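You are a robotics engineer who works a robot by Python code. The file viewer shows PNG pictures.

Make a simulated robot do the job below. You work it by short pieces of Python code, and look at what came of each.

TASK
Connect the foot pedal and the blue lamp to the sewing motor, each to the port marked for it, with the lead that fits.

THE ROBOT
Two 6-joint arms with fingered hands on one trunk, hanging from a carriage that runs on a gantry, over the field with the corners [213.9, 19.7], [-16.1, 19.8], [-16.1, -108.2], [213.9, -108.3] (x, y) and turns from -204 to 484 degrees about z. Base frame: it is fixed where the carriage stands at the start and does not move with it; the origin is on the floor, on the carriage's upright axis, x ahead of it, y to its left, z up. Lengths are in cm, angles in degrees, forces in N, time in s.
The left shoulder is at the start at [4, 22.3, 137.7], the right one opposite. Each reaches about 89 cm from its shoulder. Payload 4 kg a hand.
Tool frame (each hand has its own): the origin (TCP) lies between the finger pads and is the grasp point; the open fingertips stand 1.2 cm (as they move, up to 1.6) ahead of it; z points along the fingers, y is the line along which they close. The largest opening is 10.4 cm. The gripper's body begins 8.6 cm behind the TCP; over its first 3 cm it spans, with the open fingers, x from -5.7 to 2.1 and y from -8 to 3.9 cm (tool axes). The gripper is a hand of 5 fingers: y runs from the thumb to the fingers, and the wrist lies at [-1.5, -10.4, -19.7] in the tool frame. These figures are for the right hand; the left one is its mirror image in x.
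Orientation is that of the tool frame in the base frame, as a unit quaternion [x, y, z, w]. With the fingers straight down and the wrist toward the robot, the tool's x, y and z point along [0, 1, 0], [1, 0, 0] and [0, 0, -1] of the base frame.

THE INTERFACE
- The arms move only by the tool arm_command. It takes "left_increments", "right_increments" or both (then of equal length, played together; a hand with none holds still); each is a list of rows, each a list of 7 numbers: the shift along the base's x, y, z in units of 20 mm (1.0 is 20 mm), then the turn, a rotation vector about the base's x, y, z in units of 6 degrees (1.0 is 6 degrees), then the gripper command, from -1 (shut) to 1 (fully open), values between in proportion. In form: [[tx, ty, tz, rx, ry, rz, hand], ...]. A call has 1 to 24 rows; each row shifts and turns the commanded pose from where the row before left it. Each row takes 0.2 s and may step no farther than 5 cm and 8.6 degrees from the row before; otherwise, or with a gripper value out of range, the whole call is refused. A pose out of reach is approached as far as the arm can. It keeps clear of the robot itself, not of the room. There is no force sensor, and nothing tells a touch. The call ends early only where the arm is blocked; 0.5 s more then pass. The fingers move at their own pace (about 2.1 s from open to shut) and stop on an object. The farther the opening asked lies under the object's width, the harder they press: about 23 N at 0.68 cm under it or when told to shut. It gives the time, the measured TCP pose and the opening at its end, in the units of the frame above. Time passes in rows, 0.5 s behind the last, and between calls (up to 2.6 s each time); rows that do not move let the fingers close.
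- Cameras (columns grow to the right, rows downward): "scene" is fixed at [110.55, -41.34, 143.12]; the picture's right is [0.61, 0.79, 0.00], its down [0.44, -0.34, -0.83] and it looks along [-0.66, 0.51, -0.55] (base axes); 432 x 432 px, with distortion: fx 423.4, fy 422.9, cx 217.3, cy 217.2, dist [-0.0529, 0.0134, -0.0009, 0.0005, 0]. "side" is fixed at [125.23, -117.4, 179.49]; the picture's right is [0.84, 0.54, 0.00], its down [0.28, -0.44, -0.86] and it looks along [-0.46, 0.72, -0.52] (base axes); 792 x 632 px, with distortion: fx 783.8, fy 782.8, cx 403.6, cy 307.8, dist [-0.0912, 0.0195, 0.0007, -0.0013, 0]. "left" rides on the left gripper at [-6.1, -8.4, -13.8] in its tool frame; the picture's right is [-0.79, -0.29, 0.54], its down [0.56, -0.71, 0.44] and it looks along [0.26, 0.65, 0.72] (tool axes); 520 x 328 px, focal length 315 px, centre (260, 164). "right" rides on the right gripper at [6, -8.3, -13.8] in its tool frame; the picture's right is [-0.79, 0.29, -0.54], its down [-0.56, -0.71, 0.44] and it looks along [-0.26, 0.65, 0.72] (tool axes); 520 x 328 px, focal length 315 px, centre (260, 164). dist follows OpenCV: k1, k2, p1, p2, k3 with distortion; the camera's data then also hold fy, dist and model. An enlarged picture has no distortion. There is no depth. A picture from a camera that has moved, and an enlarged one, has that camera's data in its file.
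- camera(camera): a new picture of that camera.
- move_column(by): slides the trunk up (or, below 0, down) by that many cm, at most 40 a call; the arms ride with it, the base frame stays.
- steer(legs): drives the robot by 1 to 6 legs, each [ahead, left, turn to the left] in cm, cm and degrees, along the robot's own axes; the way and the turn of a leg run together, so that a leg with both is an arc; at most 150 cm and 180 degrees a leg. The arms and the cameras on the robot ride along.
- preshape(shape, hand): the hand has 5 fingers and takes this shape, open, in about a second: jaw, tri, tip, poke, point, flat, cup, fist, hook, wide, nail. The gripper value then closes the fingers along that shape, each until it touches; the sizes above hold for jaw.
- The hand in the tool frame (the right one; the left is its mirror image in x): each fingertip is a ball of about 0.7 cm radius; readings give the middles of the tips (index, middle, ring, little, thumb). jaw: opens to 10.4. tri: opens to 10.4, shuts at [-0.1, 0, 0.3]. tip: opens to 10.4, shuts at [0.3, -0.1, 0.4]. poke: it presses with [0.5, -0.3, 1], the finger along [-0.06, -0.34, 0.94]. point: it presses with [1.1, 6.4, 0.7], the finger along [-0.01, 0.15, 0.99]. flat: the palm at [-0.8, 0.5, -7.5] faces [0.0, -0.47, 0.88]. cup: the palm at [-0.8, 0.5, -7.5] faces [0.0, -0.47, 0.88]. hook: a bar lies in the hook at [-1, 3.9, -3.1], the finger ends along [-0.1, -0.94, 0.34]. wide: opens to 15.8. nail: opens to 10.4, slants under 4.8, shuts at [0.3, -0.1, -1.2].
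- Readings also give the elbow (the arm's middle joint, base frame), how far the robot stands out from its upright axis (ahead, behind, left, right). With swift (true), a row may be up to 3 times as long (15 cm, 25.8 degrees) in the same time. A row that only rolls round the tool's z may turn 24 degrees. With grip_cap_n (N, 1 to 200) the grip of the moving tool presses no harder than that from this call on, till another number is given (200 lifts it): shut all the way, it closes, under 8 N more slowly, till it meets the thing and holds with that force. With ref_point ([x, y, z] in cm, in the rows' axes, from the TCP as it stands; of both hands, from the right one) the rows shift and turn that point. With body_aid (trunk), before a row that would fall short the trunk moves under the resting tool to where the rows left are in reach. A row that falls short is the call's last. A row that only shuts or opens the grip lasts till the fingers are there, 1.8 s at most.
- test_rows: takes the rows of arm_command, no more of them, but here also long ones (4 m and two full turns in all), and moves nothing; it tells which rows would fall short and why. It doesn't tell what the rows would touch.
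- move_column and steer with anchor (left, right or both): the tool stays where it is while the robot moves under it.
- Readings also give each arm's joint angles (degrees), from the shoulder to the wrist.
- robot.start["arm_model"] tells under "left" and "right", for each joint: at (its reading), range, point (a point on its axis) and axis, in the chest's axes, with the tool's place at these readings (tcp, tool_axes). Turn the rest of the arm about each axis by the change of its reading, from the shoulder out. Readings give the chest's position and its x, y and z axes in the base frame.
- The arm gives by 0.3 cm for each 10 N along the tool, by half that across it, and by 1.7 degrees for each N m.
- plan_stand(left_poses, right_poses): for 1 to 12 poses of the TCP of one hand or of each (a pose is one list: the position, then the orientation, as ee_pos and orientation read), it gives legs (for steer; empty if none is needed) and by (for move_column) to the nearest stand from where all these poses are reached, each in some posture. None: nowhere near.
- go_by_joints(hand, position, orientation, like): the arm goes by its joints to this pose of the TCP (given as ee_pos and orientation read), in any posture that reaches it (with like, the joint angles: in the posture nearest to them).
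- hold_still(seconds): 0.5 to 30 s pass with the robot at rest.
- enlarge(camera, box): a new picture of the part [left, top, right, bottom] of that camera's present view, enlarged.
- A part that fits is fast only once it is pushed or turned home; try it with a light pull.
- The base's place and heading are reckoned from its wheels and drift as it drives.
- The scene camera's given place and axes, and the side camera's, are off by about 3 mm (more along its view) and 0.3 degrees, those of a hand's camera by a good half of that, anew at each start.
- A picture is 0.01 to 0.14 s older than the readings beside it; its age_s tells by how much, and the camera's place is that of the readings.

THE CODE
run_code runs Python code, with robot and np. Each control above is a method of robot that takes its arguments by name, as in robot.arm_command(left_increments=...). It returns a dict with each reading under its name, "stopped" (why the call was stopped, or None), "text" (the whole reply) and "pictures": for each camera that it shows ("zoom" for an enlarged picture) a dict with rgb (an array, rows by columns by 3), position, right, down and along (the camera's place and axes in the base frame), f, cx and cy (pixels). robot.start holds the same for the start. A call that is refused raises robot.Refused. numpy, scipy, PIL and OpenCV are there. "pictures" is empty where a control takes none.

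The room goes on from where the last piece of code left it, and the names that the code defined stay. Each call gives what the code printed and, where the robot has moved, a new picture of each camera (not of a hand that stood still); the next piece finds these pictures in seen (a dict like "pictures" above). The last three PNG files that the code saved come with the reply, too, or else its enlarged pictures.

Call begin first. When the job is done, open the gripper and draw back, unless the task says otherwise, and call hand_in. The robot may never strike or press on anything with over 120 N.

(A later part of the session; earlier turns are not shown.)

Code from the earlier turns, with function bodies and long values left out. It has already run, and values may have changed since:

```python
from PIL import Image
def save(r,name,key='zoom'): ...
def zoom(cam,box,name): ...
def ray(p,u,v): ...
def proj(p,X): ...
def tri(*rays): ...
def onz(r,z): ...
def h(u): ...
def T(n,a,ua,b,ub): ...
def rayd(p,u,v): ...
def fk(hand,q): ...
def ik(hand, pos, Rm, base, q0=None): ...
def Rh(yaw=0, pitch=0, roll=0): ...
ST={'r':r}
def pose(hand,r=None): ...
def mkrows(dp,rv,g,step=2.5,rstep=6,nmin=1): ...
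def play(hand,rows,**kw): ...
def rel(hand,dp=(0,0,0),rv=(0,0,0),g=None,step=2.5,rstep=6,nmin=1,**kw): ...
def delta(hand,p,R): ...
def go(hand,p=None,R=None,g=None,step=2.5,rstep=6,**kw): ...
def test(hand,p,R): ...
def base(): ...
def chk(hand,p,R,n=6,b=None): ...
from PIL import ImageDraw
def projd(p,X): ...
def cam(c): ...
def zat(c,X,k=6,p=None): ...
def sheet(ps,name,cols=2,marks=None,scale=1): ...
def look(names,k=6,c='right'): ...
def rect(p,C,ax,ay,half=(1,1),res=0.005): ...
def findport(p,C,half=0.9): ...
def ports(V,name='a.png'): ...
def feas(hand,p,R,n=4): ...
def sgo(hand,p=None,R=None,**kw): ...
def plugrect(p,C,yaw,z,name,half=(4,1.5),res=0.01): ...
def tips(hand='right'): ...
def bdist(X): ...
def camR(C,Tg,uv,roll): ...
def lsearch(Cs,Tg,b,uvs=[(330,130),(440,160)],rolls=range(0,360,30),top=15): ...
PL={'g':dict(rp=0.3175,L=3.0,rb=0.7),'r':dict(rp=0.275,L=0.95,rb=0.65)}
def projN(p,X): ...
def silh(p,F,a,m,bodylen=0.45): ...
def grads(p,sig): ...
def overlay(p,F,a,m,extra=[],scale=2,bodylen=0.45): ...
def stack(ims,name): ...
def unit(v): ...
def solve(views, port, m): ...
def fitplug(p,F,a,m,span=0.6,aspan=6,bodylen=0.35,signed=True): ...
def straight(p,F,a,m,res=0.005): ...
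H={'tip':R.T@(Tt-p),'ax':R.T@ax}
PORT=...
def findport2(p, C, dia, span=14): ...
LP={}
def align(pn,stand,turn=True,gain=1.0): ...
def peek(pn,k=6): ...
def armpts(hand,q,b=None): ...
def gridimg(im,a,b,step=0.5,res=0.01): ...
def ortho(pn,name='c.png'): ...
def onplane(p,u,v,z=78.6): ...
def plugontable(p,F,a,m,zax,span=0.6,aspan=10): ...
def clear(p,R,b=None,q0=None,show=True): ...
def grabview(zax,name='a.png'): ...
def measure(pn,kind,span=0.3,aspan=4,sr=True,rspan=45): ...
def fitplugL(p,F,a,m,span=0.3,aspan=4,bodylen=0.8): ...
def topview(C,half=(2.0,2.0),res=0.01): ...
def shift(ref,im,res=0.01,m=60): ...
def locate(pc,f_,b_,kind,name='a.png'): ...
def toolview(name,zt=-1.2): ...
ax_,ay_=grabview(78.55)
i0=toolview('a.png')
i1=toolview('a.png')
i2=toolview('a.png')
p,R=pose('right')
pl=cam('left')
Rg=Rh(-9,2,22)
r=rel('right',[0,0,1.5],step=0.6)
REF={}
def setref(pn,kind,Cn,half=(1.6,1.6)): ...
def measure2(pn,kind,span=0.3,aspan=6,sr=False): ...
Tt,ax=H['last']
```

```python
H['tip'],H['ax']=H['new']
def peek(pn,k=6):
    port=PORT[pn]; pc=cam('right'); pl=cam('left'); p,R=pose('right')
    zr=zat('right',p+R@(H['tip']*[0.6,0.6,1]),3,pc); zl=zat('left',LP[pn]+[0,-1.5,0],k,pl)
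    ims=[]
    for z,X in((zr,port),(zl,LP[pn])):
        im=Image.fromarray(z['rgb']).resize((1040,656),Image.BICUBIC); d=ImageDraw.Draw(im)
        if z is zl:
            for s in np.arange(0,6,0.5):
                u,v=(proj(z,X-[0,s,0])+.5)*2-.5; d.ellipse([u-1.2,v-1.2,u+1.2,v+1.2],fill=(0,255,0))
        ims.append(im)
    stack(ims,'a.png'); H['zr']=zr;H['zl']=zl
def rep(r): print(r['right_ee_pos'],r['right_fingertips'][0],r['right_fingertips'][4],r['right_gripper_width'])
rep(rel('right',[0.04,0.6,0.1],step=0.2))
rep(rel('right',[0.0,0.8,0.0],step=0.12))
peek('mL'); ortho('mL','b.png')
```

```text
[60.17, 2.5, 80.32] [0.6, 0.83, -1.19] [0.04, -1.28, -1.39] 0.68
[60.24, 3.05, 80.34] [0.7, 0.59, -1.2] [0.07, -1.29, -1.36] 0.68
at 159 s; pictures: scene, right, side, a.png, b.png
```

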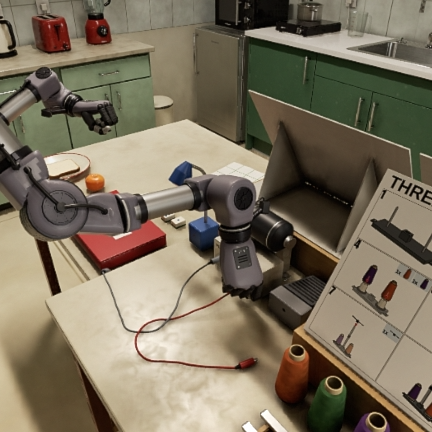

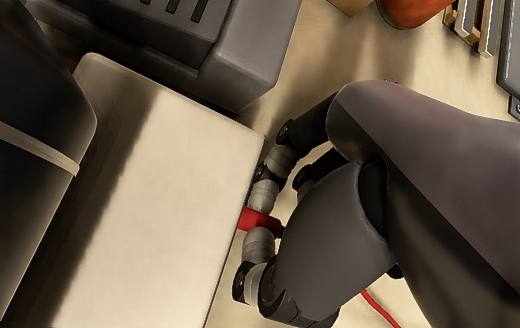

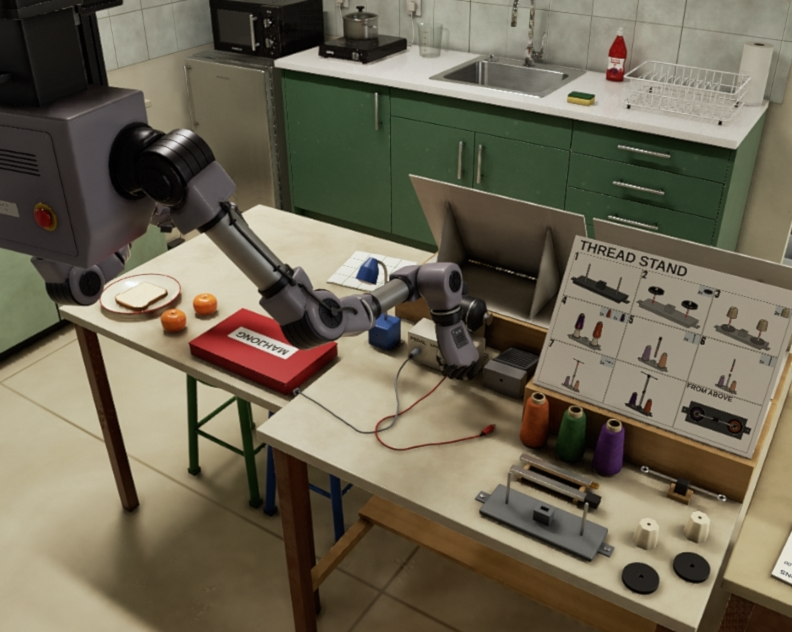

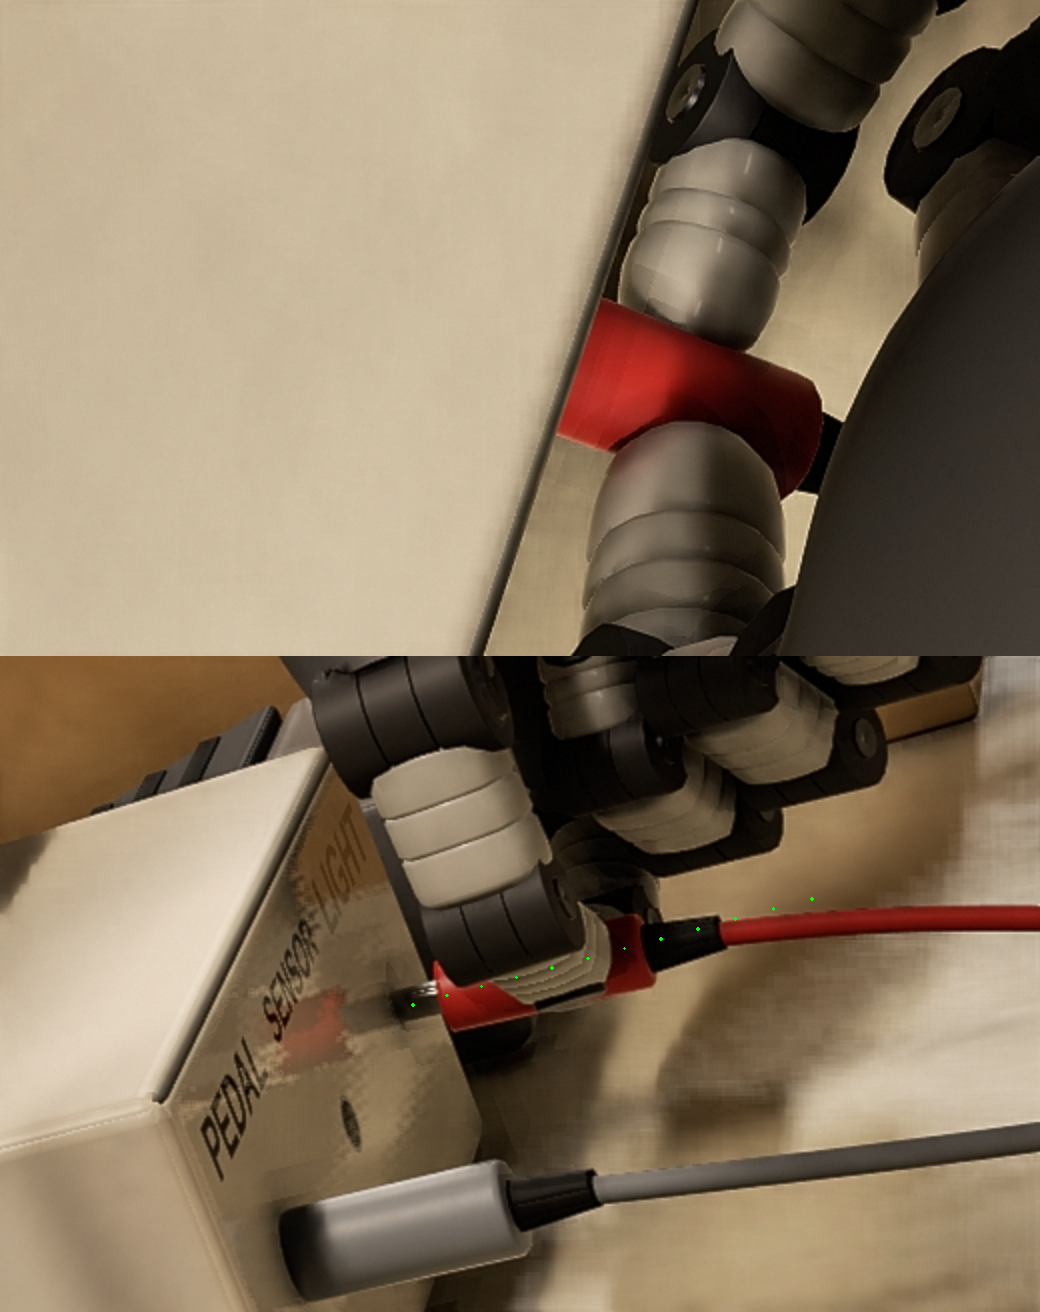

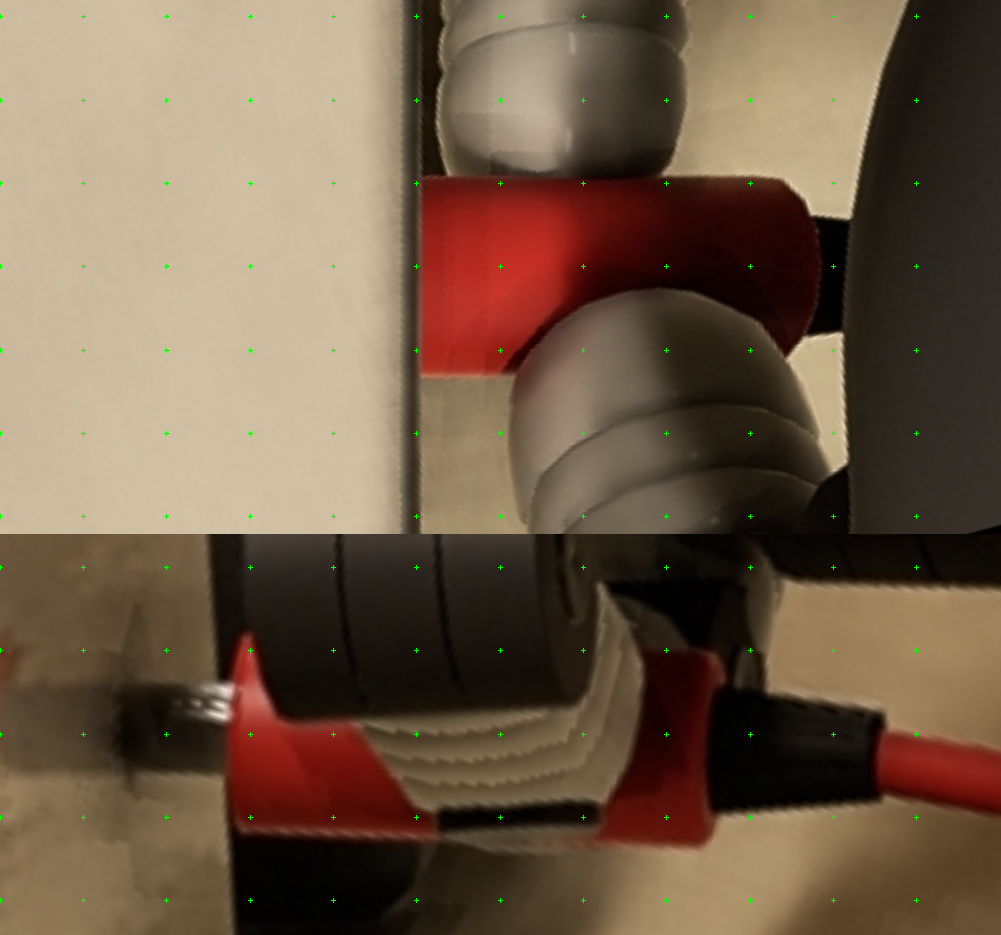

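```python
rep(rel('right',[0.0,0.4,0.04],step=0.1,grip_cap_n=14))
peek('mL'); ortho('mL','a.png')
```

```text
[60.19, 3.25, 80.41] [0.7, 0.59, -1.2] [0.05, -1.21, -1.44] 0.61
at 160 s; pictures: scene, side, a.png
```

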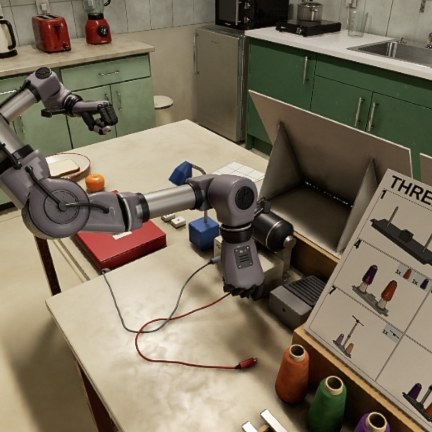

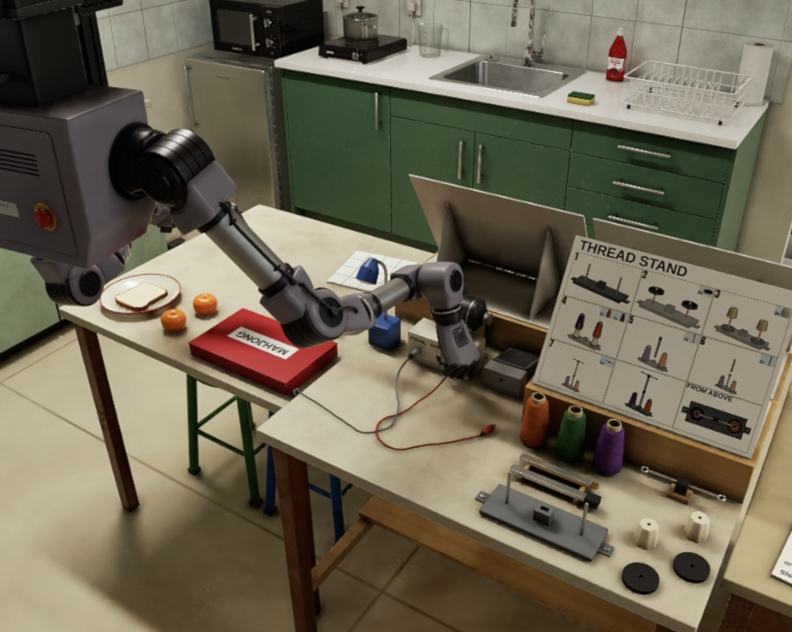

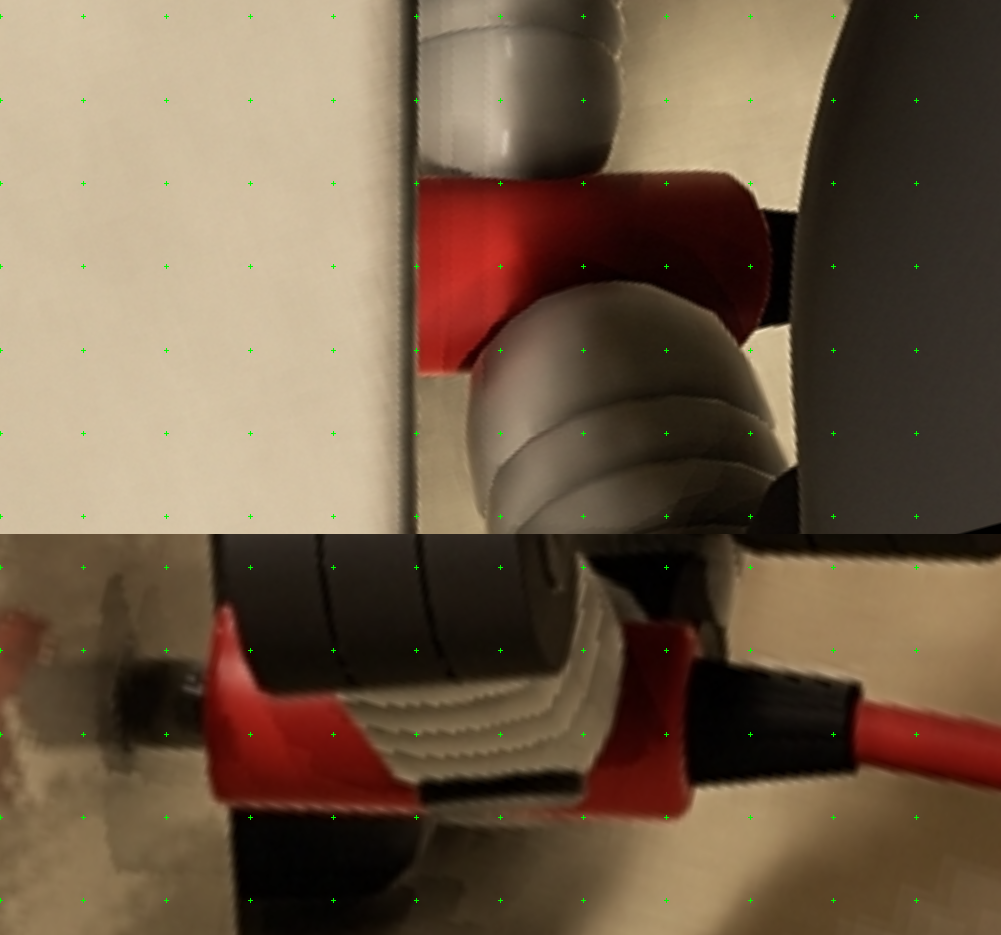

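```python
rep(rel('right',[0.0,0.4,0.05],step=0.1,grip_cap_n=16))
peek('mL'); ortho('mL','a.png')
```

```text
[60.23, 3.39, 80.35] [0.77, 0.68, -1.3] [-0.13, -1.22, -1.41] 0.6
at 162 s; pictures: scene, side, a.png
```

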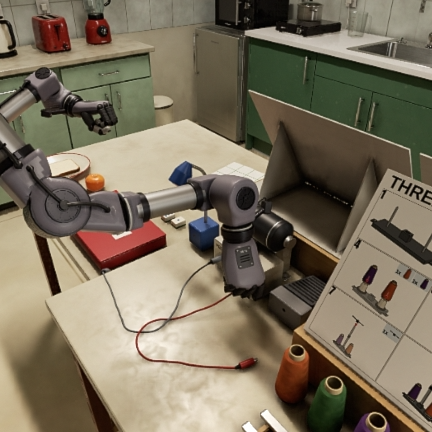

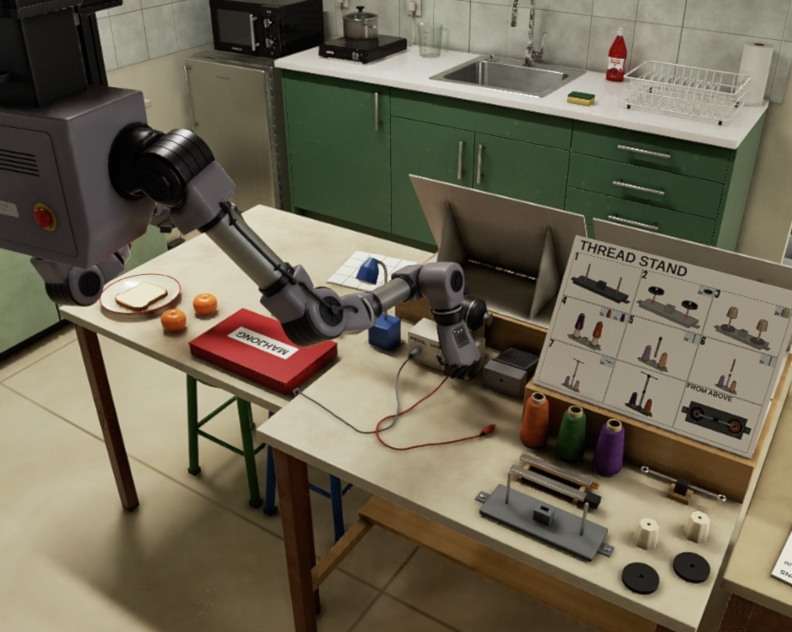

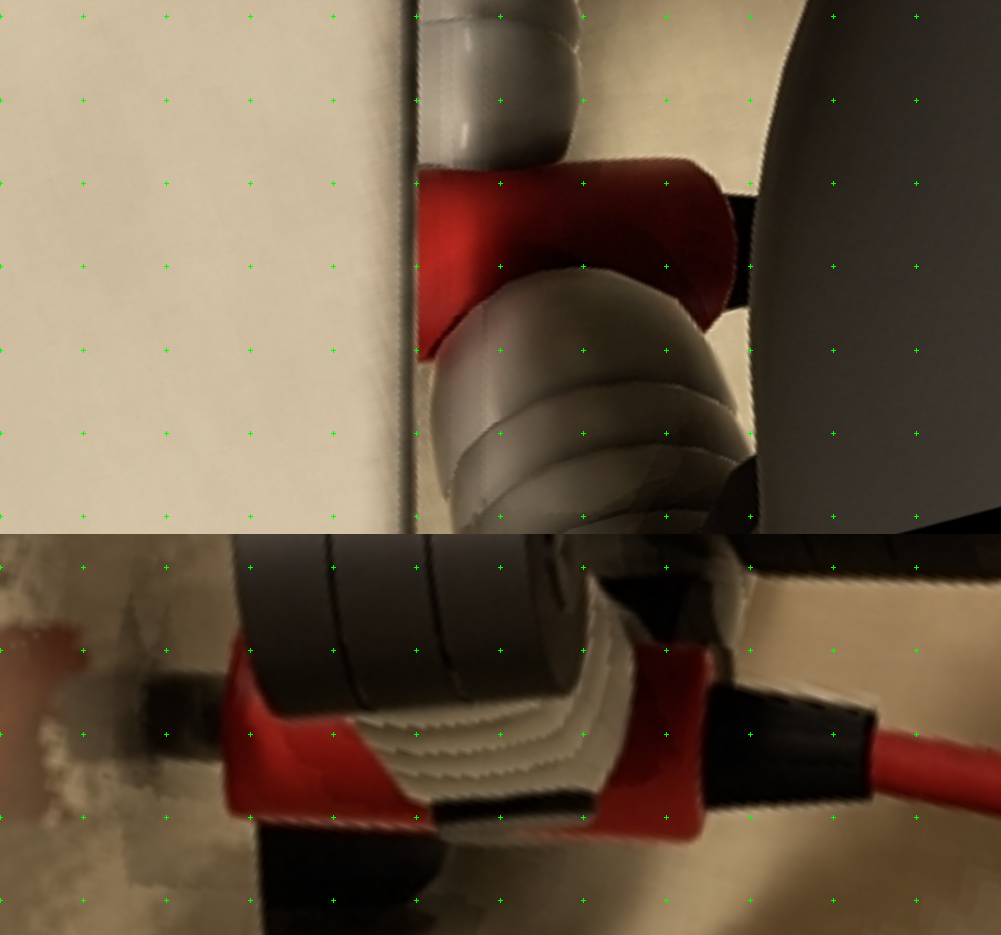

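```python
pc=cam('right'); pl=cam('left')
sheet([pc,zat('left',[58,3,84],5,pl)],'a.png',cols=1,scale=2)
print(ST['r']['right_orientation'],ST['r']['chest position'])
```

```text
[0.765, 0.618, -0.13, -0.129] [10.26, -45.25, 134.71]
at 162 s; pictures: a.png
```

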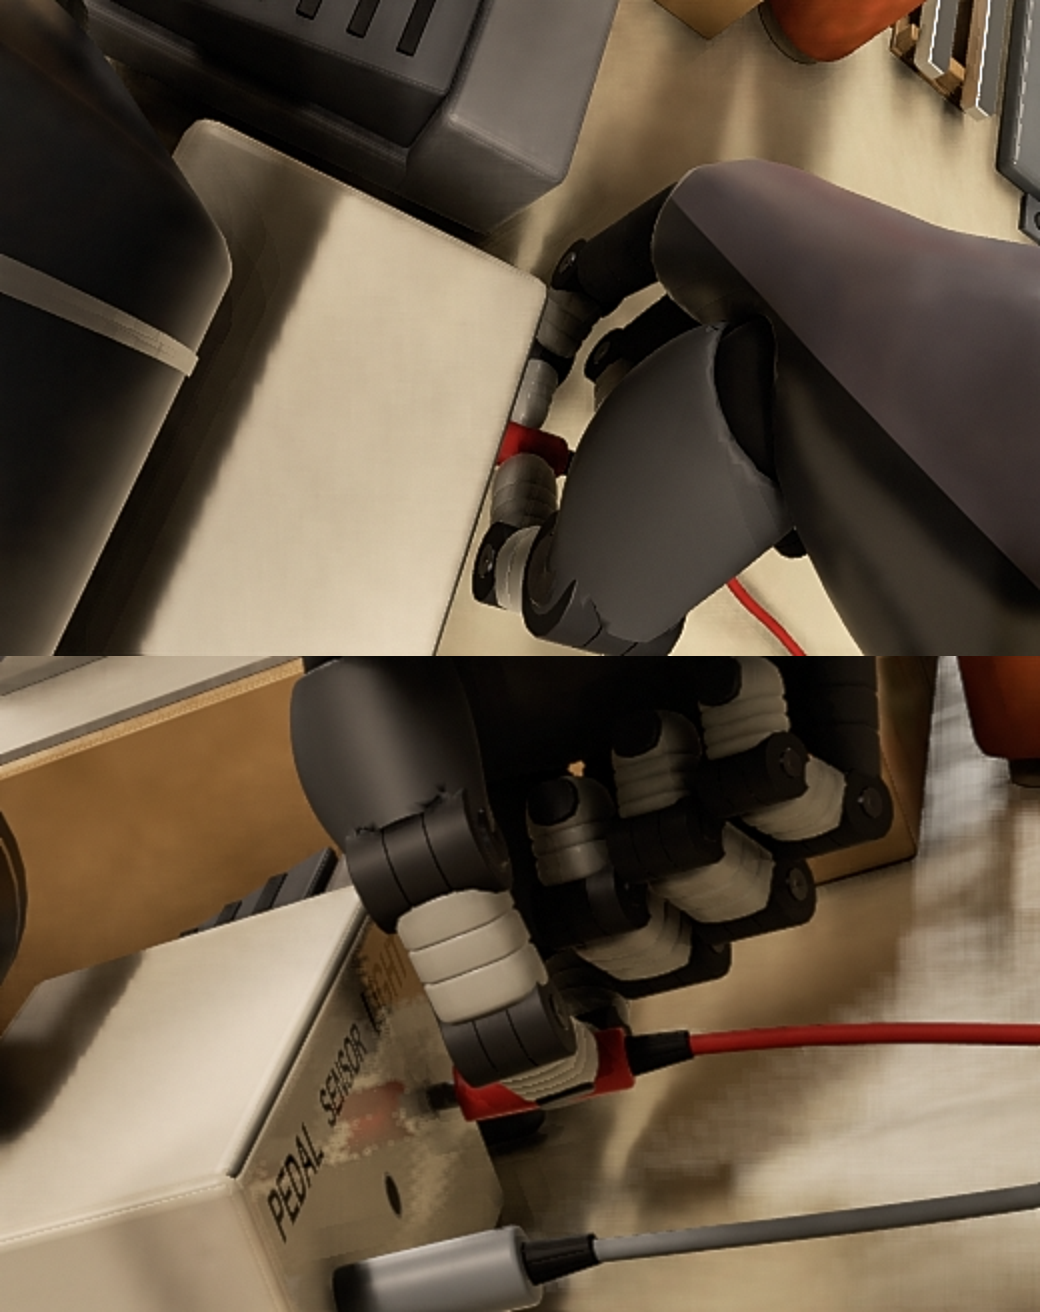

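```python
rep(rel('right',[-0.06,0.0,0.12],grip_cap_n=20))
rep(rel('right',[0.0,0.25,0.03],step=0.08))
peek('mL'); ortho('mL','a.png')
```

```text
[60.22, 3.31, 80.44] [0.77, 0.68, -1.3] [-0.13, -1.22, -1.41] 0.59
[60.35, 3.45, 80.42] [0.77, 0.68, -1.3] [-0.13, -1.22, -1.41] 0.58
at 163 s; pictures: scene, side, a.png
```

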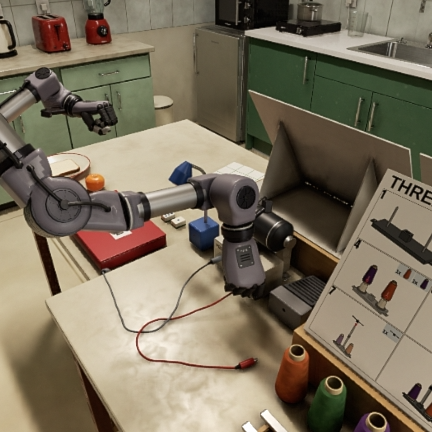

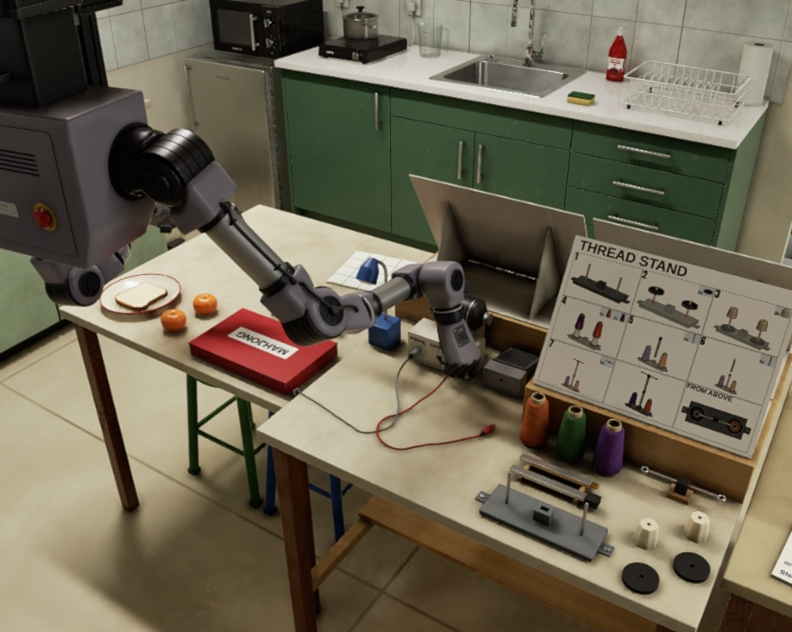

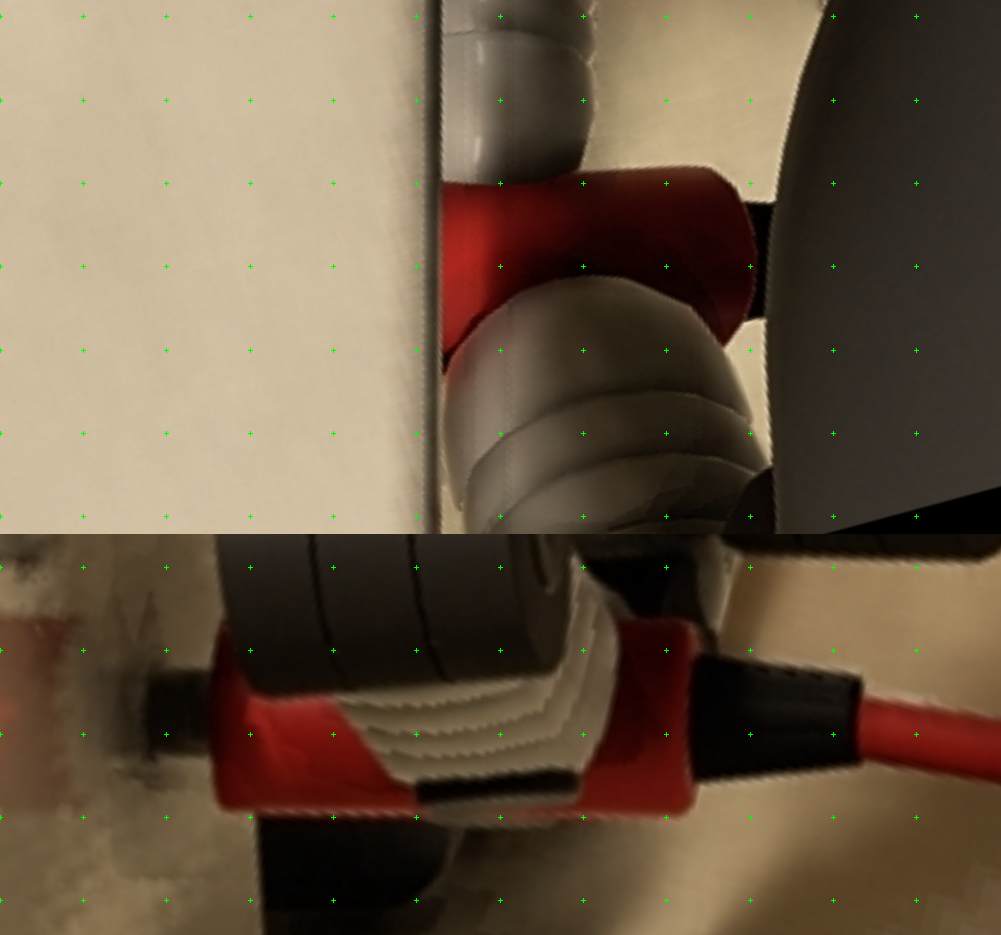

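```python
p,R=pose('right'); rp=R@[0.35,-0.25,-1.1]
rep(rel('right',[-0.2,0.0,0.0],step=0.07))
peek('mL'); ortho('mL','b.png')
rep(rel('right',[0,0,0],-5*(-R[:,2]),rstep=1,ref_point=list(map(float,rp))))
peek('mL'); ortho('mL','a.png')
```

```text
[60.15, 3.79, 80.52] [0.68, 0.73, -1.15] [0.0, -1.21, -1.43] 0.55
[59.97, 3.74, 80.46] [0.68, 0.73, -1.15] [0.0, -1.21, -1.43] 0.55
at 166 s; pictures: scene, right, side, b.png, a.png
```

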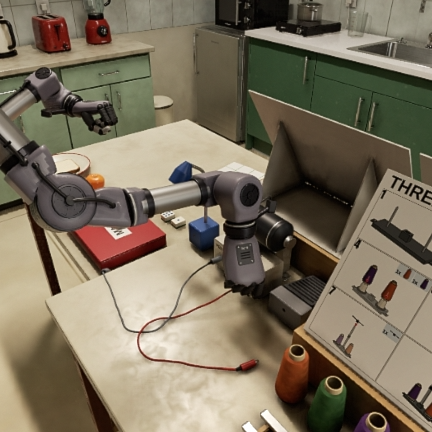

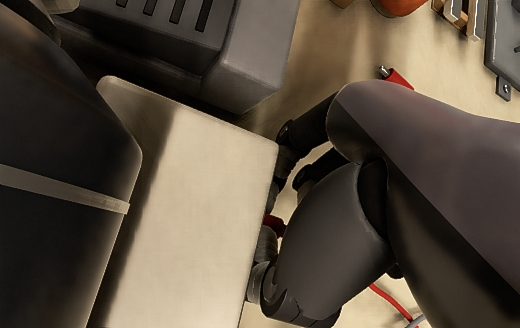

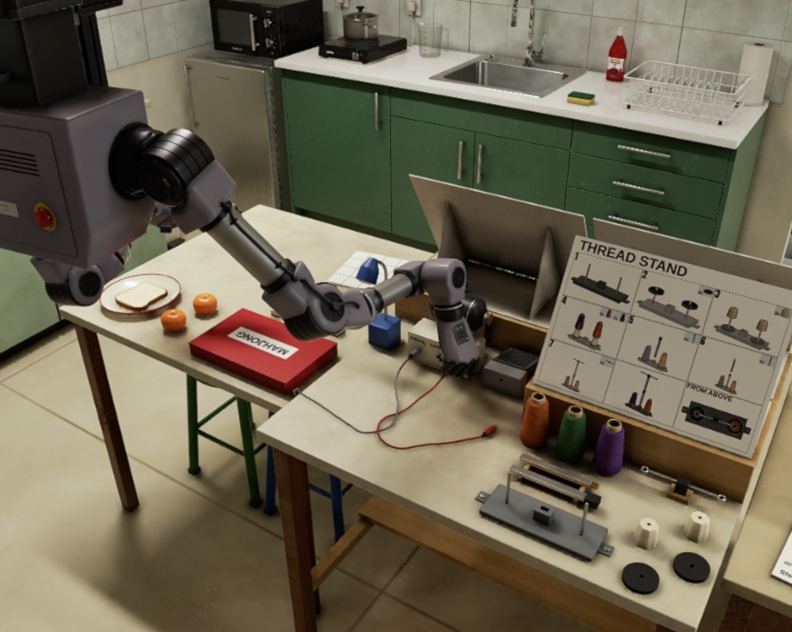

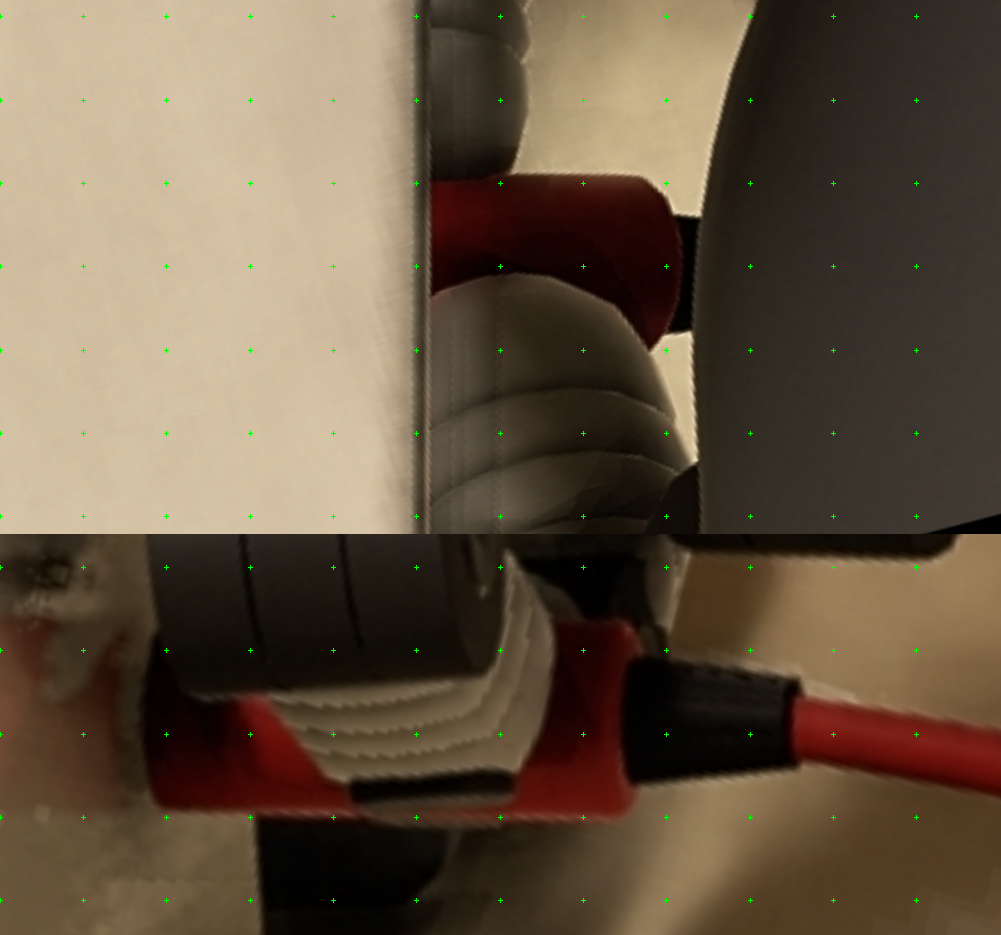

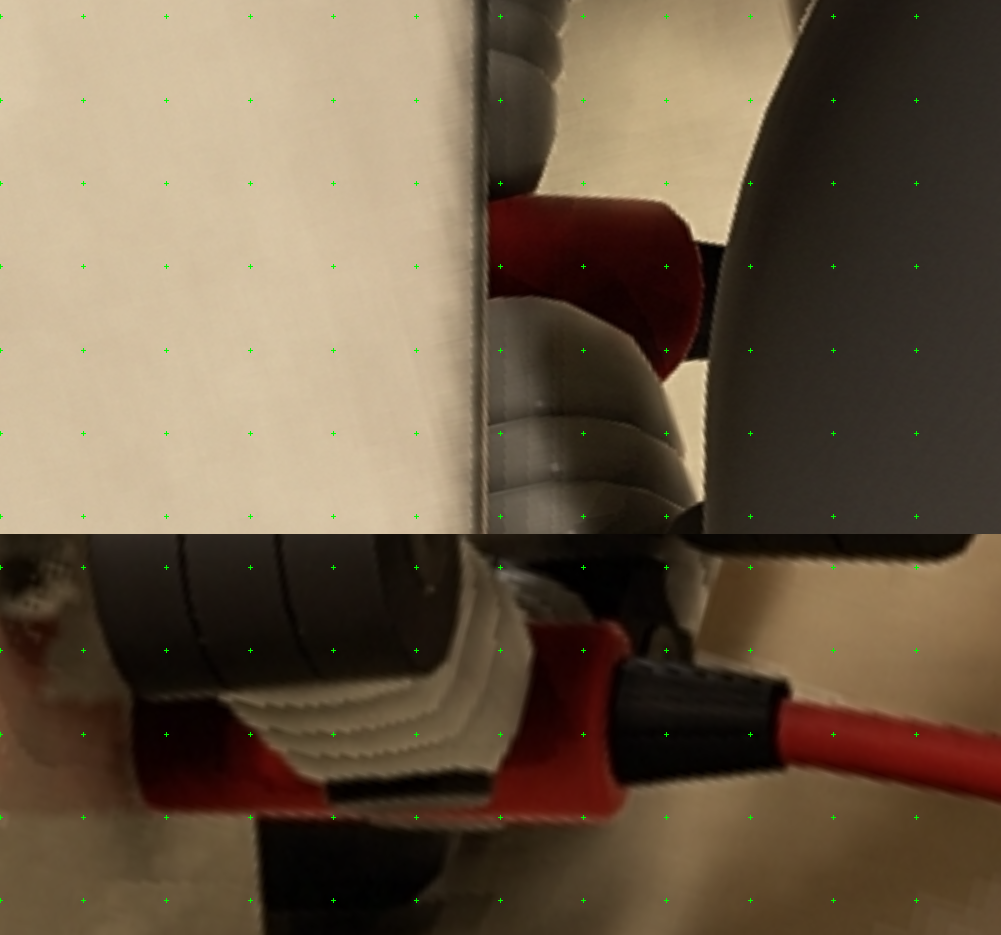

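```python
p,R=pose('right'); rp=R@[0.35,-0.25,-1.1]
rep(rel('right',[0,0,0],5*(-R[:,2]),rstep=1,ref_point=list(map(float,rp))))
peek('mL'); ortho('mL','b.png'); i0=Image.open('b.png').crop((0,534,1001,935)).copy()
rep(rel('right',[0.0,-0.75,-0.1],step=0.15))
peek('mL'); ortho('mL','b.png'); i1=Image.open('b.png').crop((0,534,1001,935)).copy()
rep(rel('right',[0.0,0.15,0],step=0.15))
rep(rel('right',g=-0.5,nmin=3))
peek('mL'); ortho('mL','b.png'); i2=Image.open('b.png').crop((0,534,1001,935)).copy()
stack([i0,i1,i2],'b.png')
```

```text
[60.0, 3.71, 80.47] [0.68, 0.73, -1.15] [0.06, -1.14, -1.42] 0.65
[60.05, 3.63, 80.54] [0.68, 0.73, -1.15] [0.14, -1.3, -1.42] 0.59
[60.04, 3.64, 80.56] [0.68, 0.73, -1.15] [0.14, -1.3, -1.42] 0.59
[59.93, 3.68, 80.34] [0.79, 1.94, -1.21] [-0.04, -2.11, -1.37] 2.8
at 171 s; pictures: scene, right, side, a.png, b.png
```

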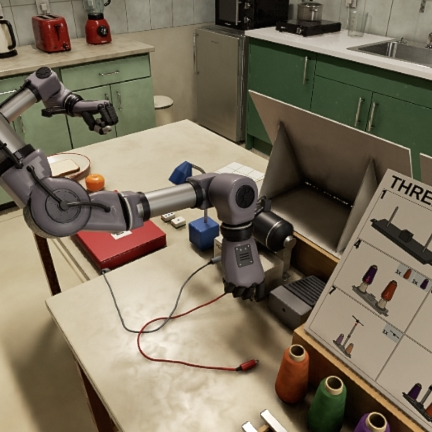

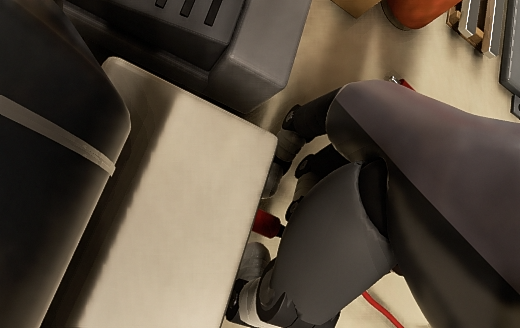

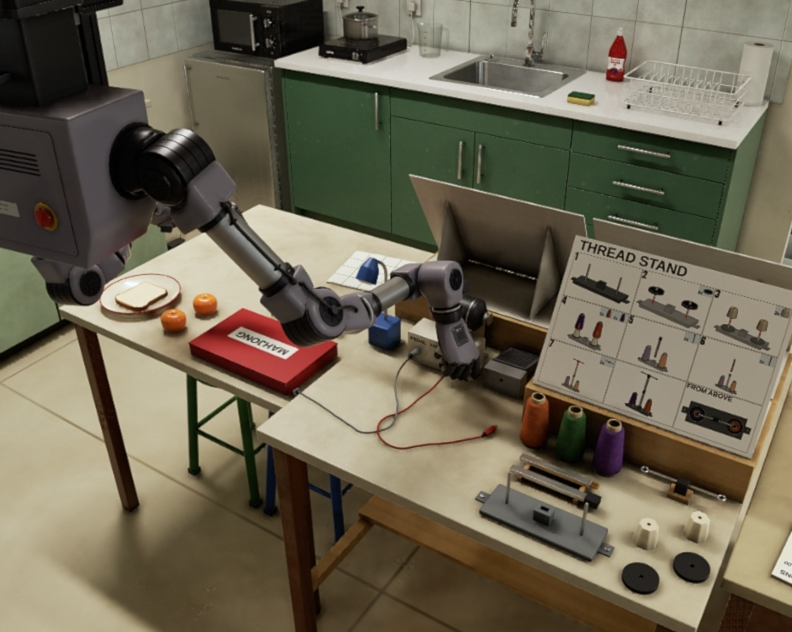

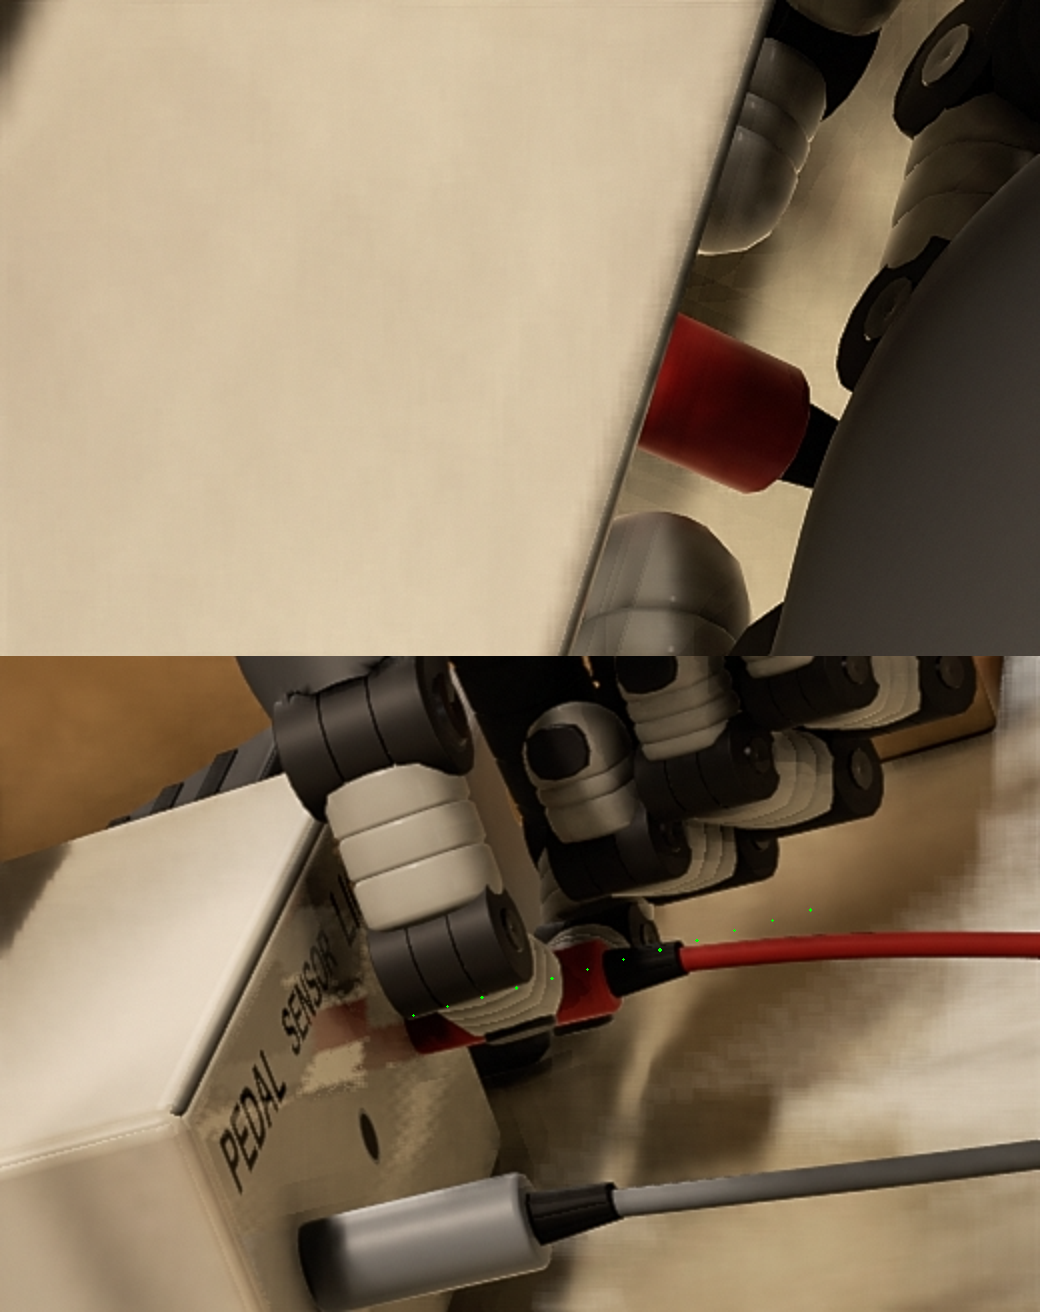

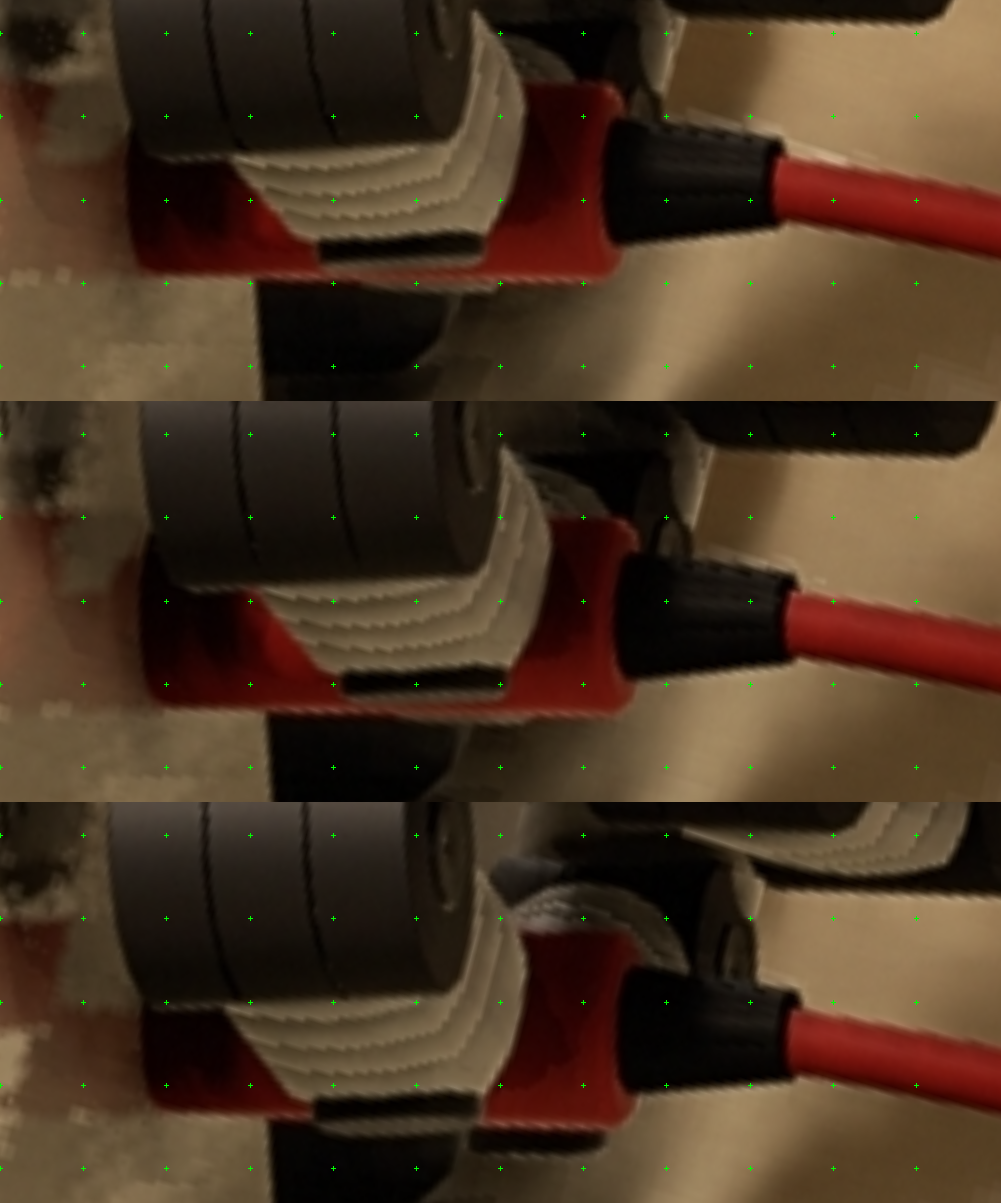

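```python
p,R=pose('right')
r=rel('right',-4*R[:,2]+[0,-1.2,0],step=0.8)
sgo('right',[70,-9,86],Rh(-5,8,5),step=1.5,rstep=4)
pl=cam('left'); zl=zat('left',LP['mL']+[-3,-1.5,0],6,pl); sheet([zl],'a.png',scale=2)
z2=zat('scene',[57,5,81.5],6); z3=zat('side',[57,5,81.5],6); sheet([z2,z3],'b.png')
```

```text
right at [69.99, -8.9, 85.94] err [ 0.01 -0.1   0.06] [ 0.    0.02 -0.06] w 2.8
at 175 s; pictures: scene, right, side, a.png, b.png
```

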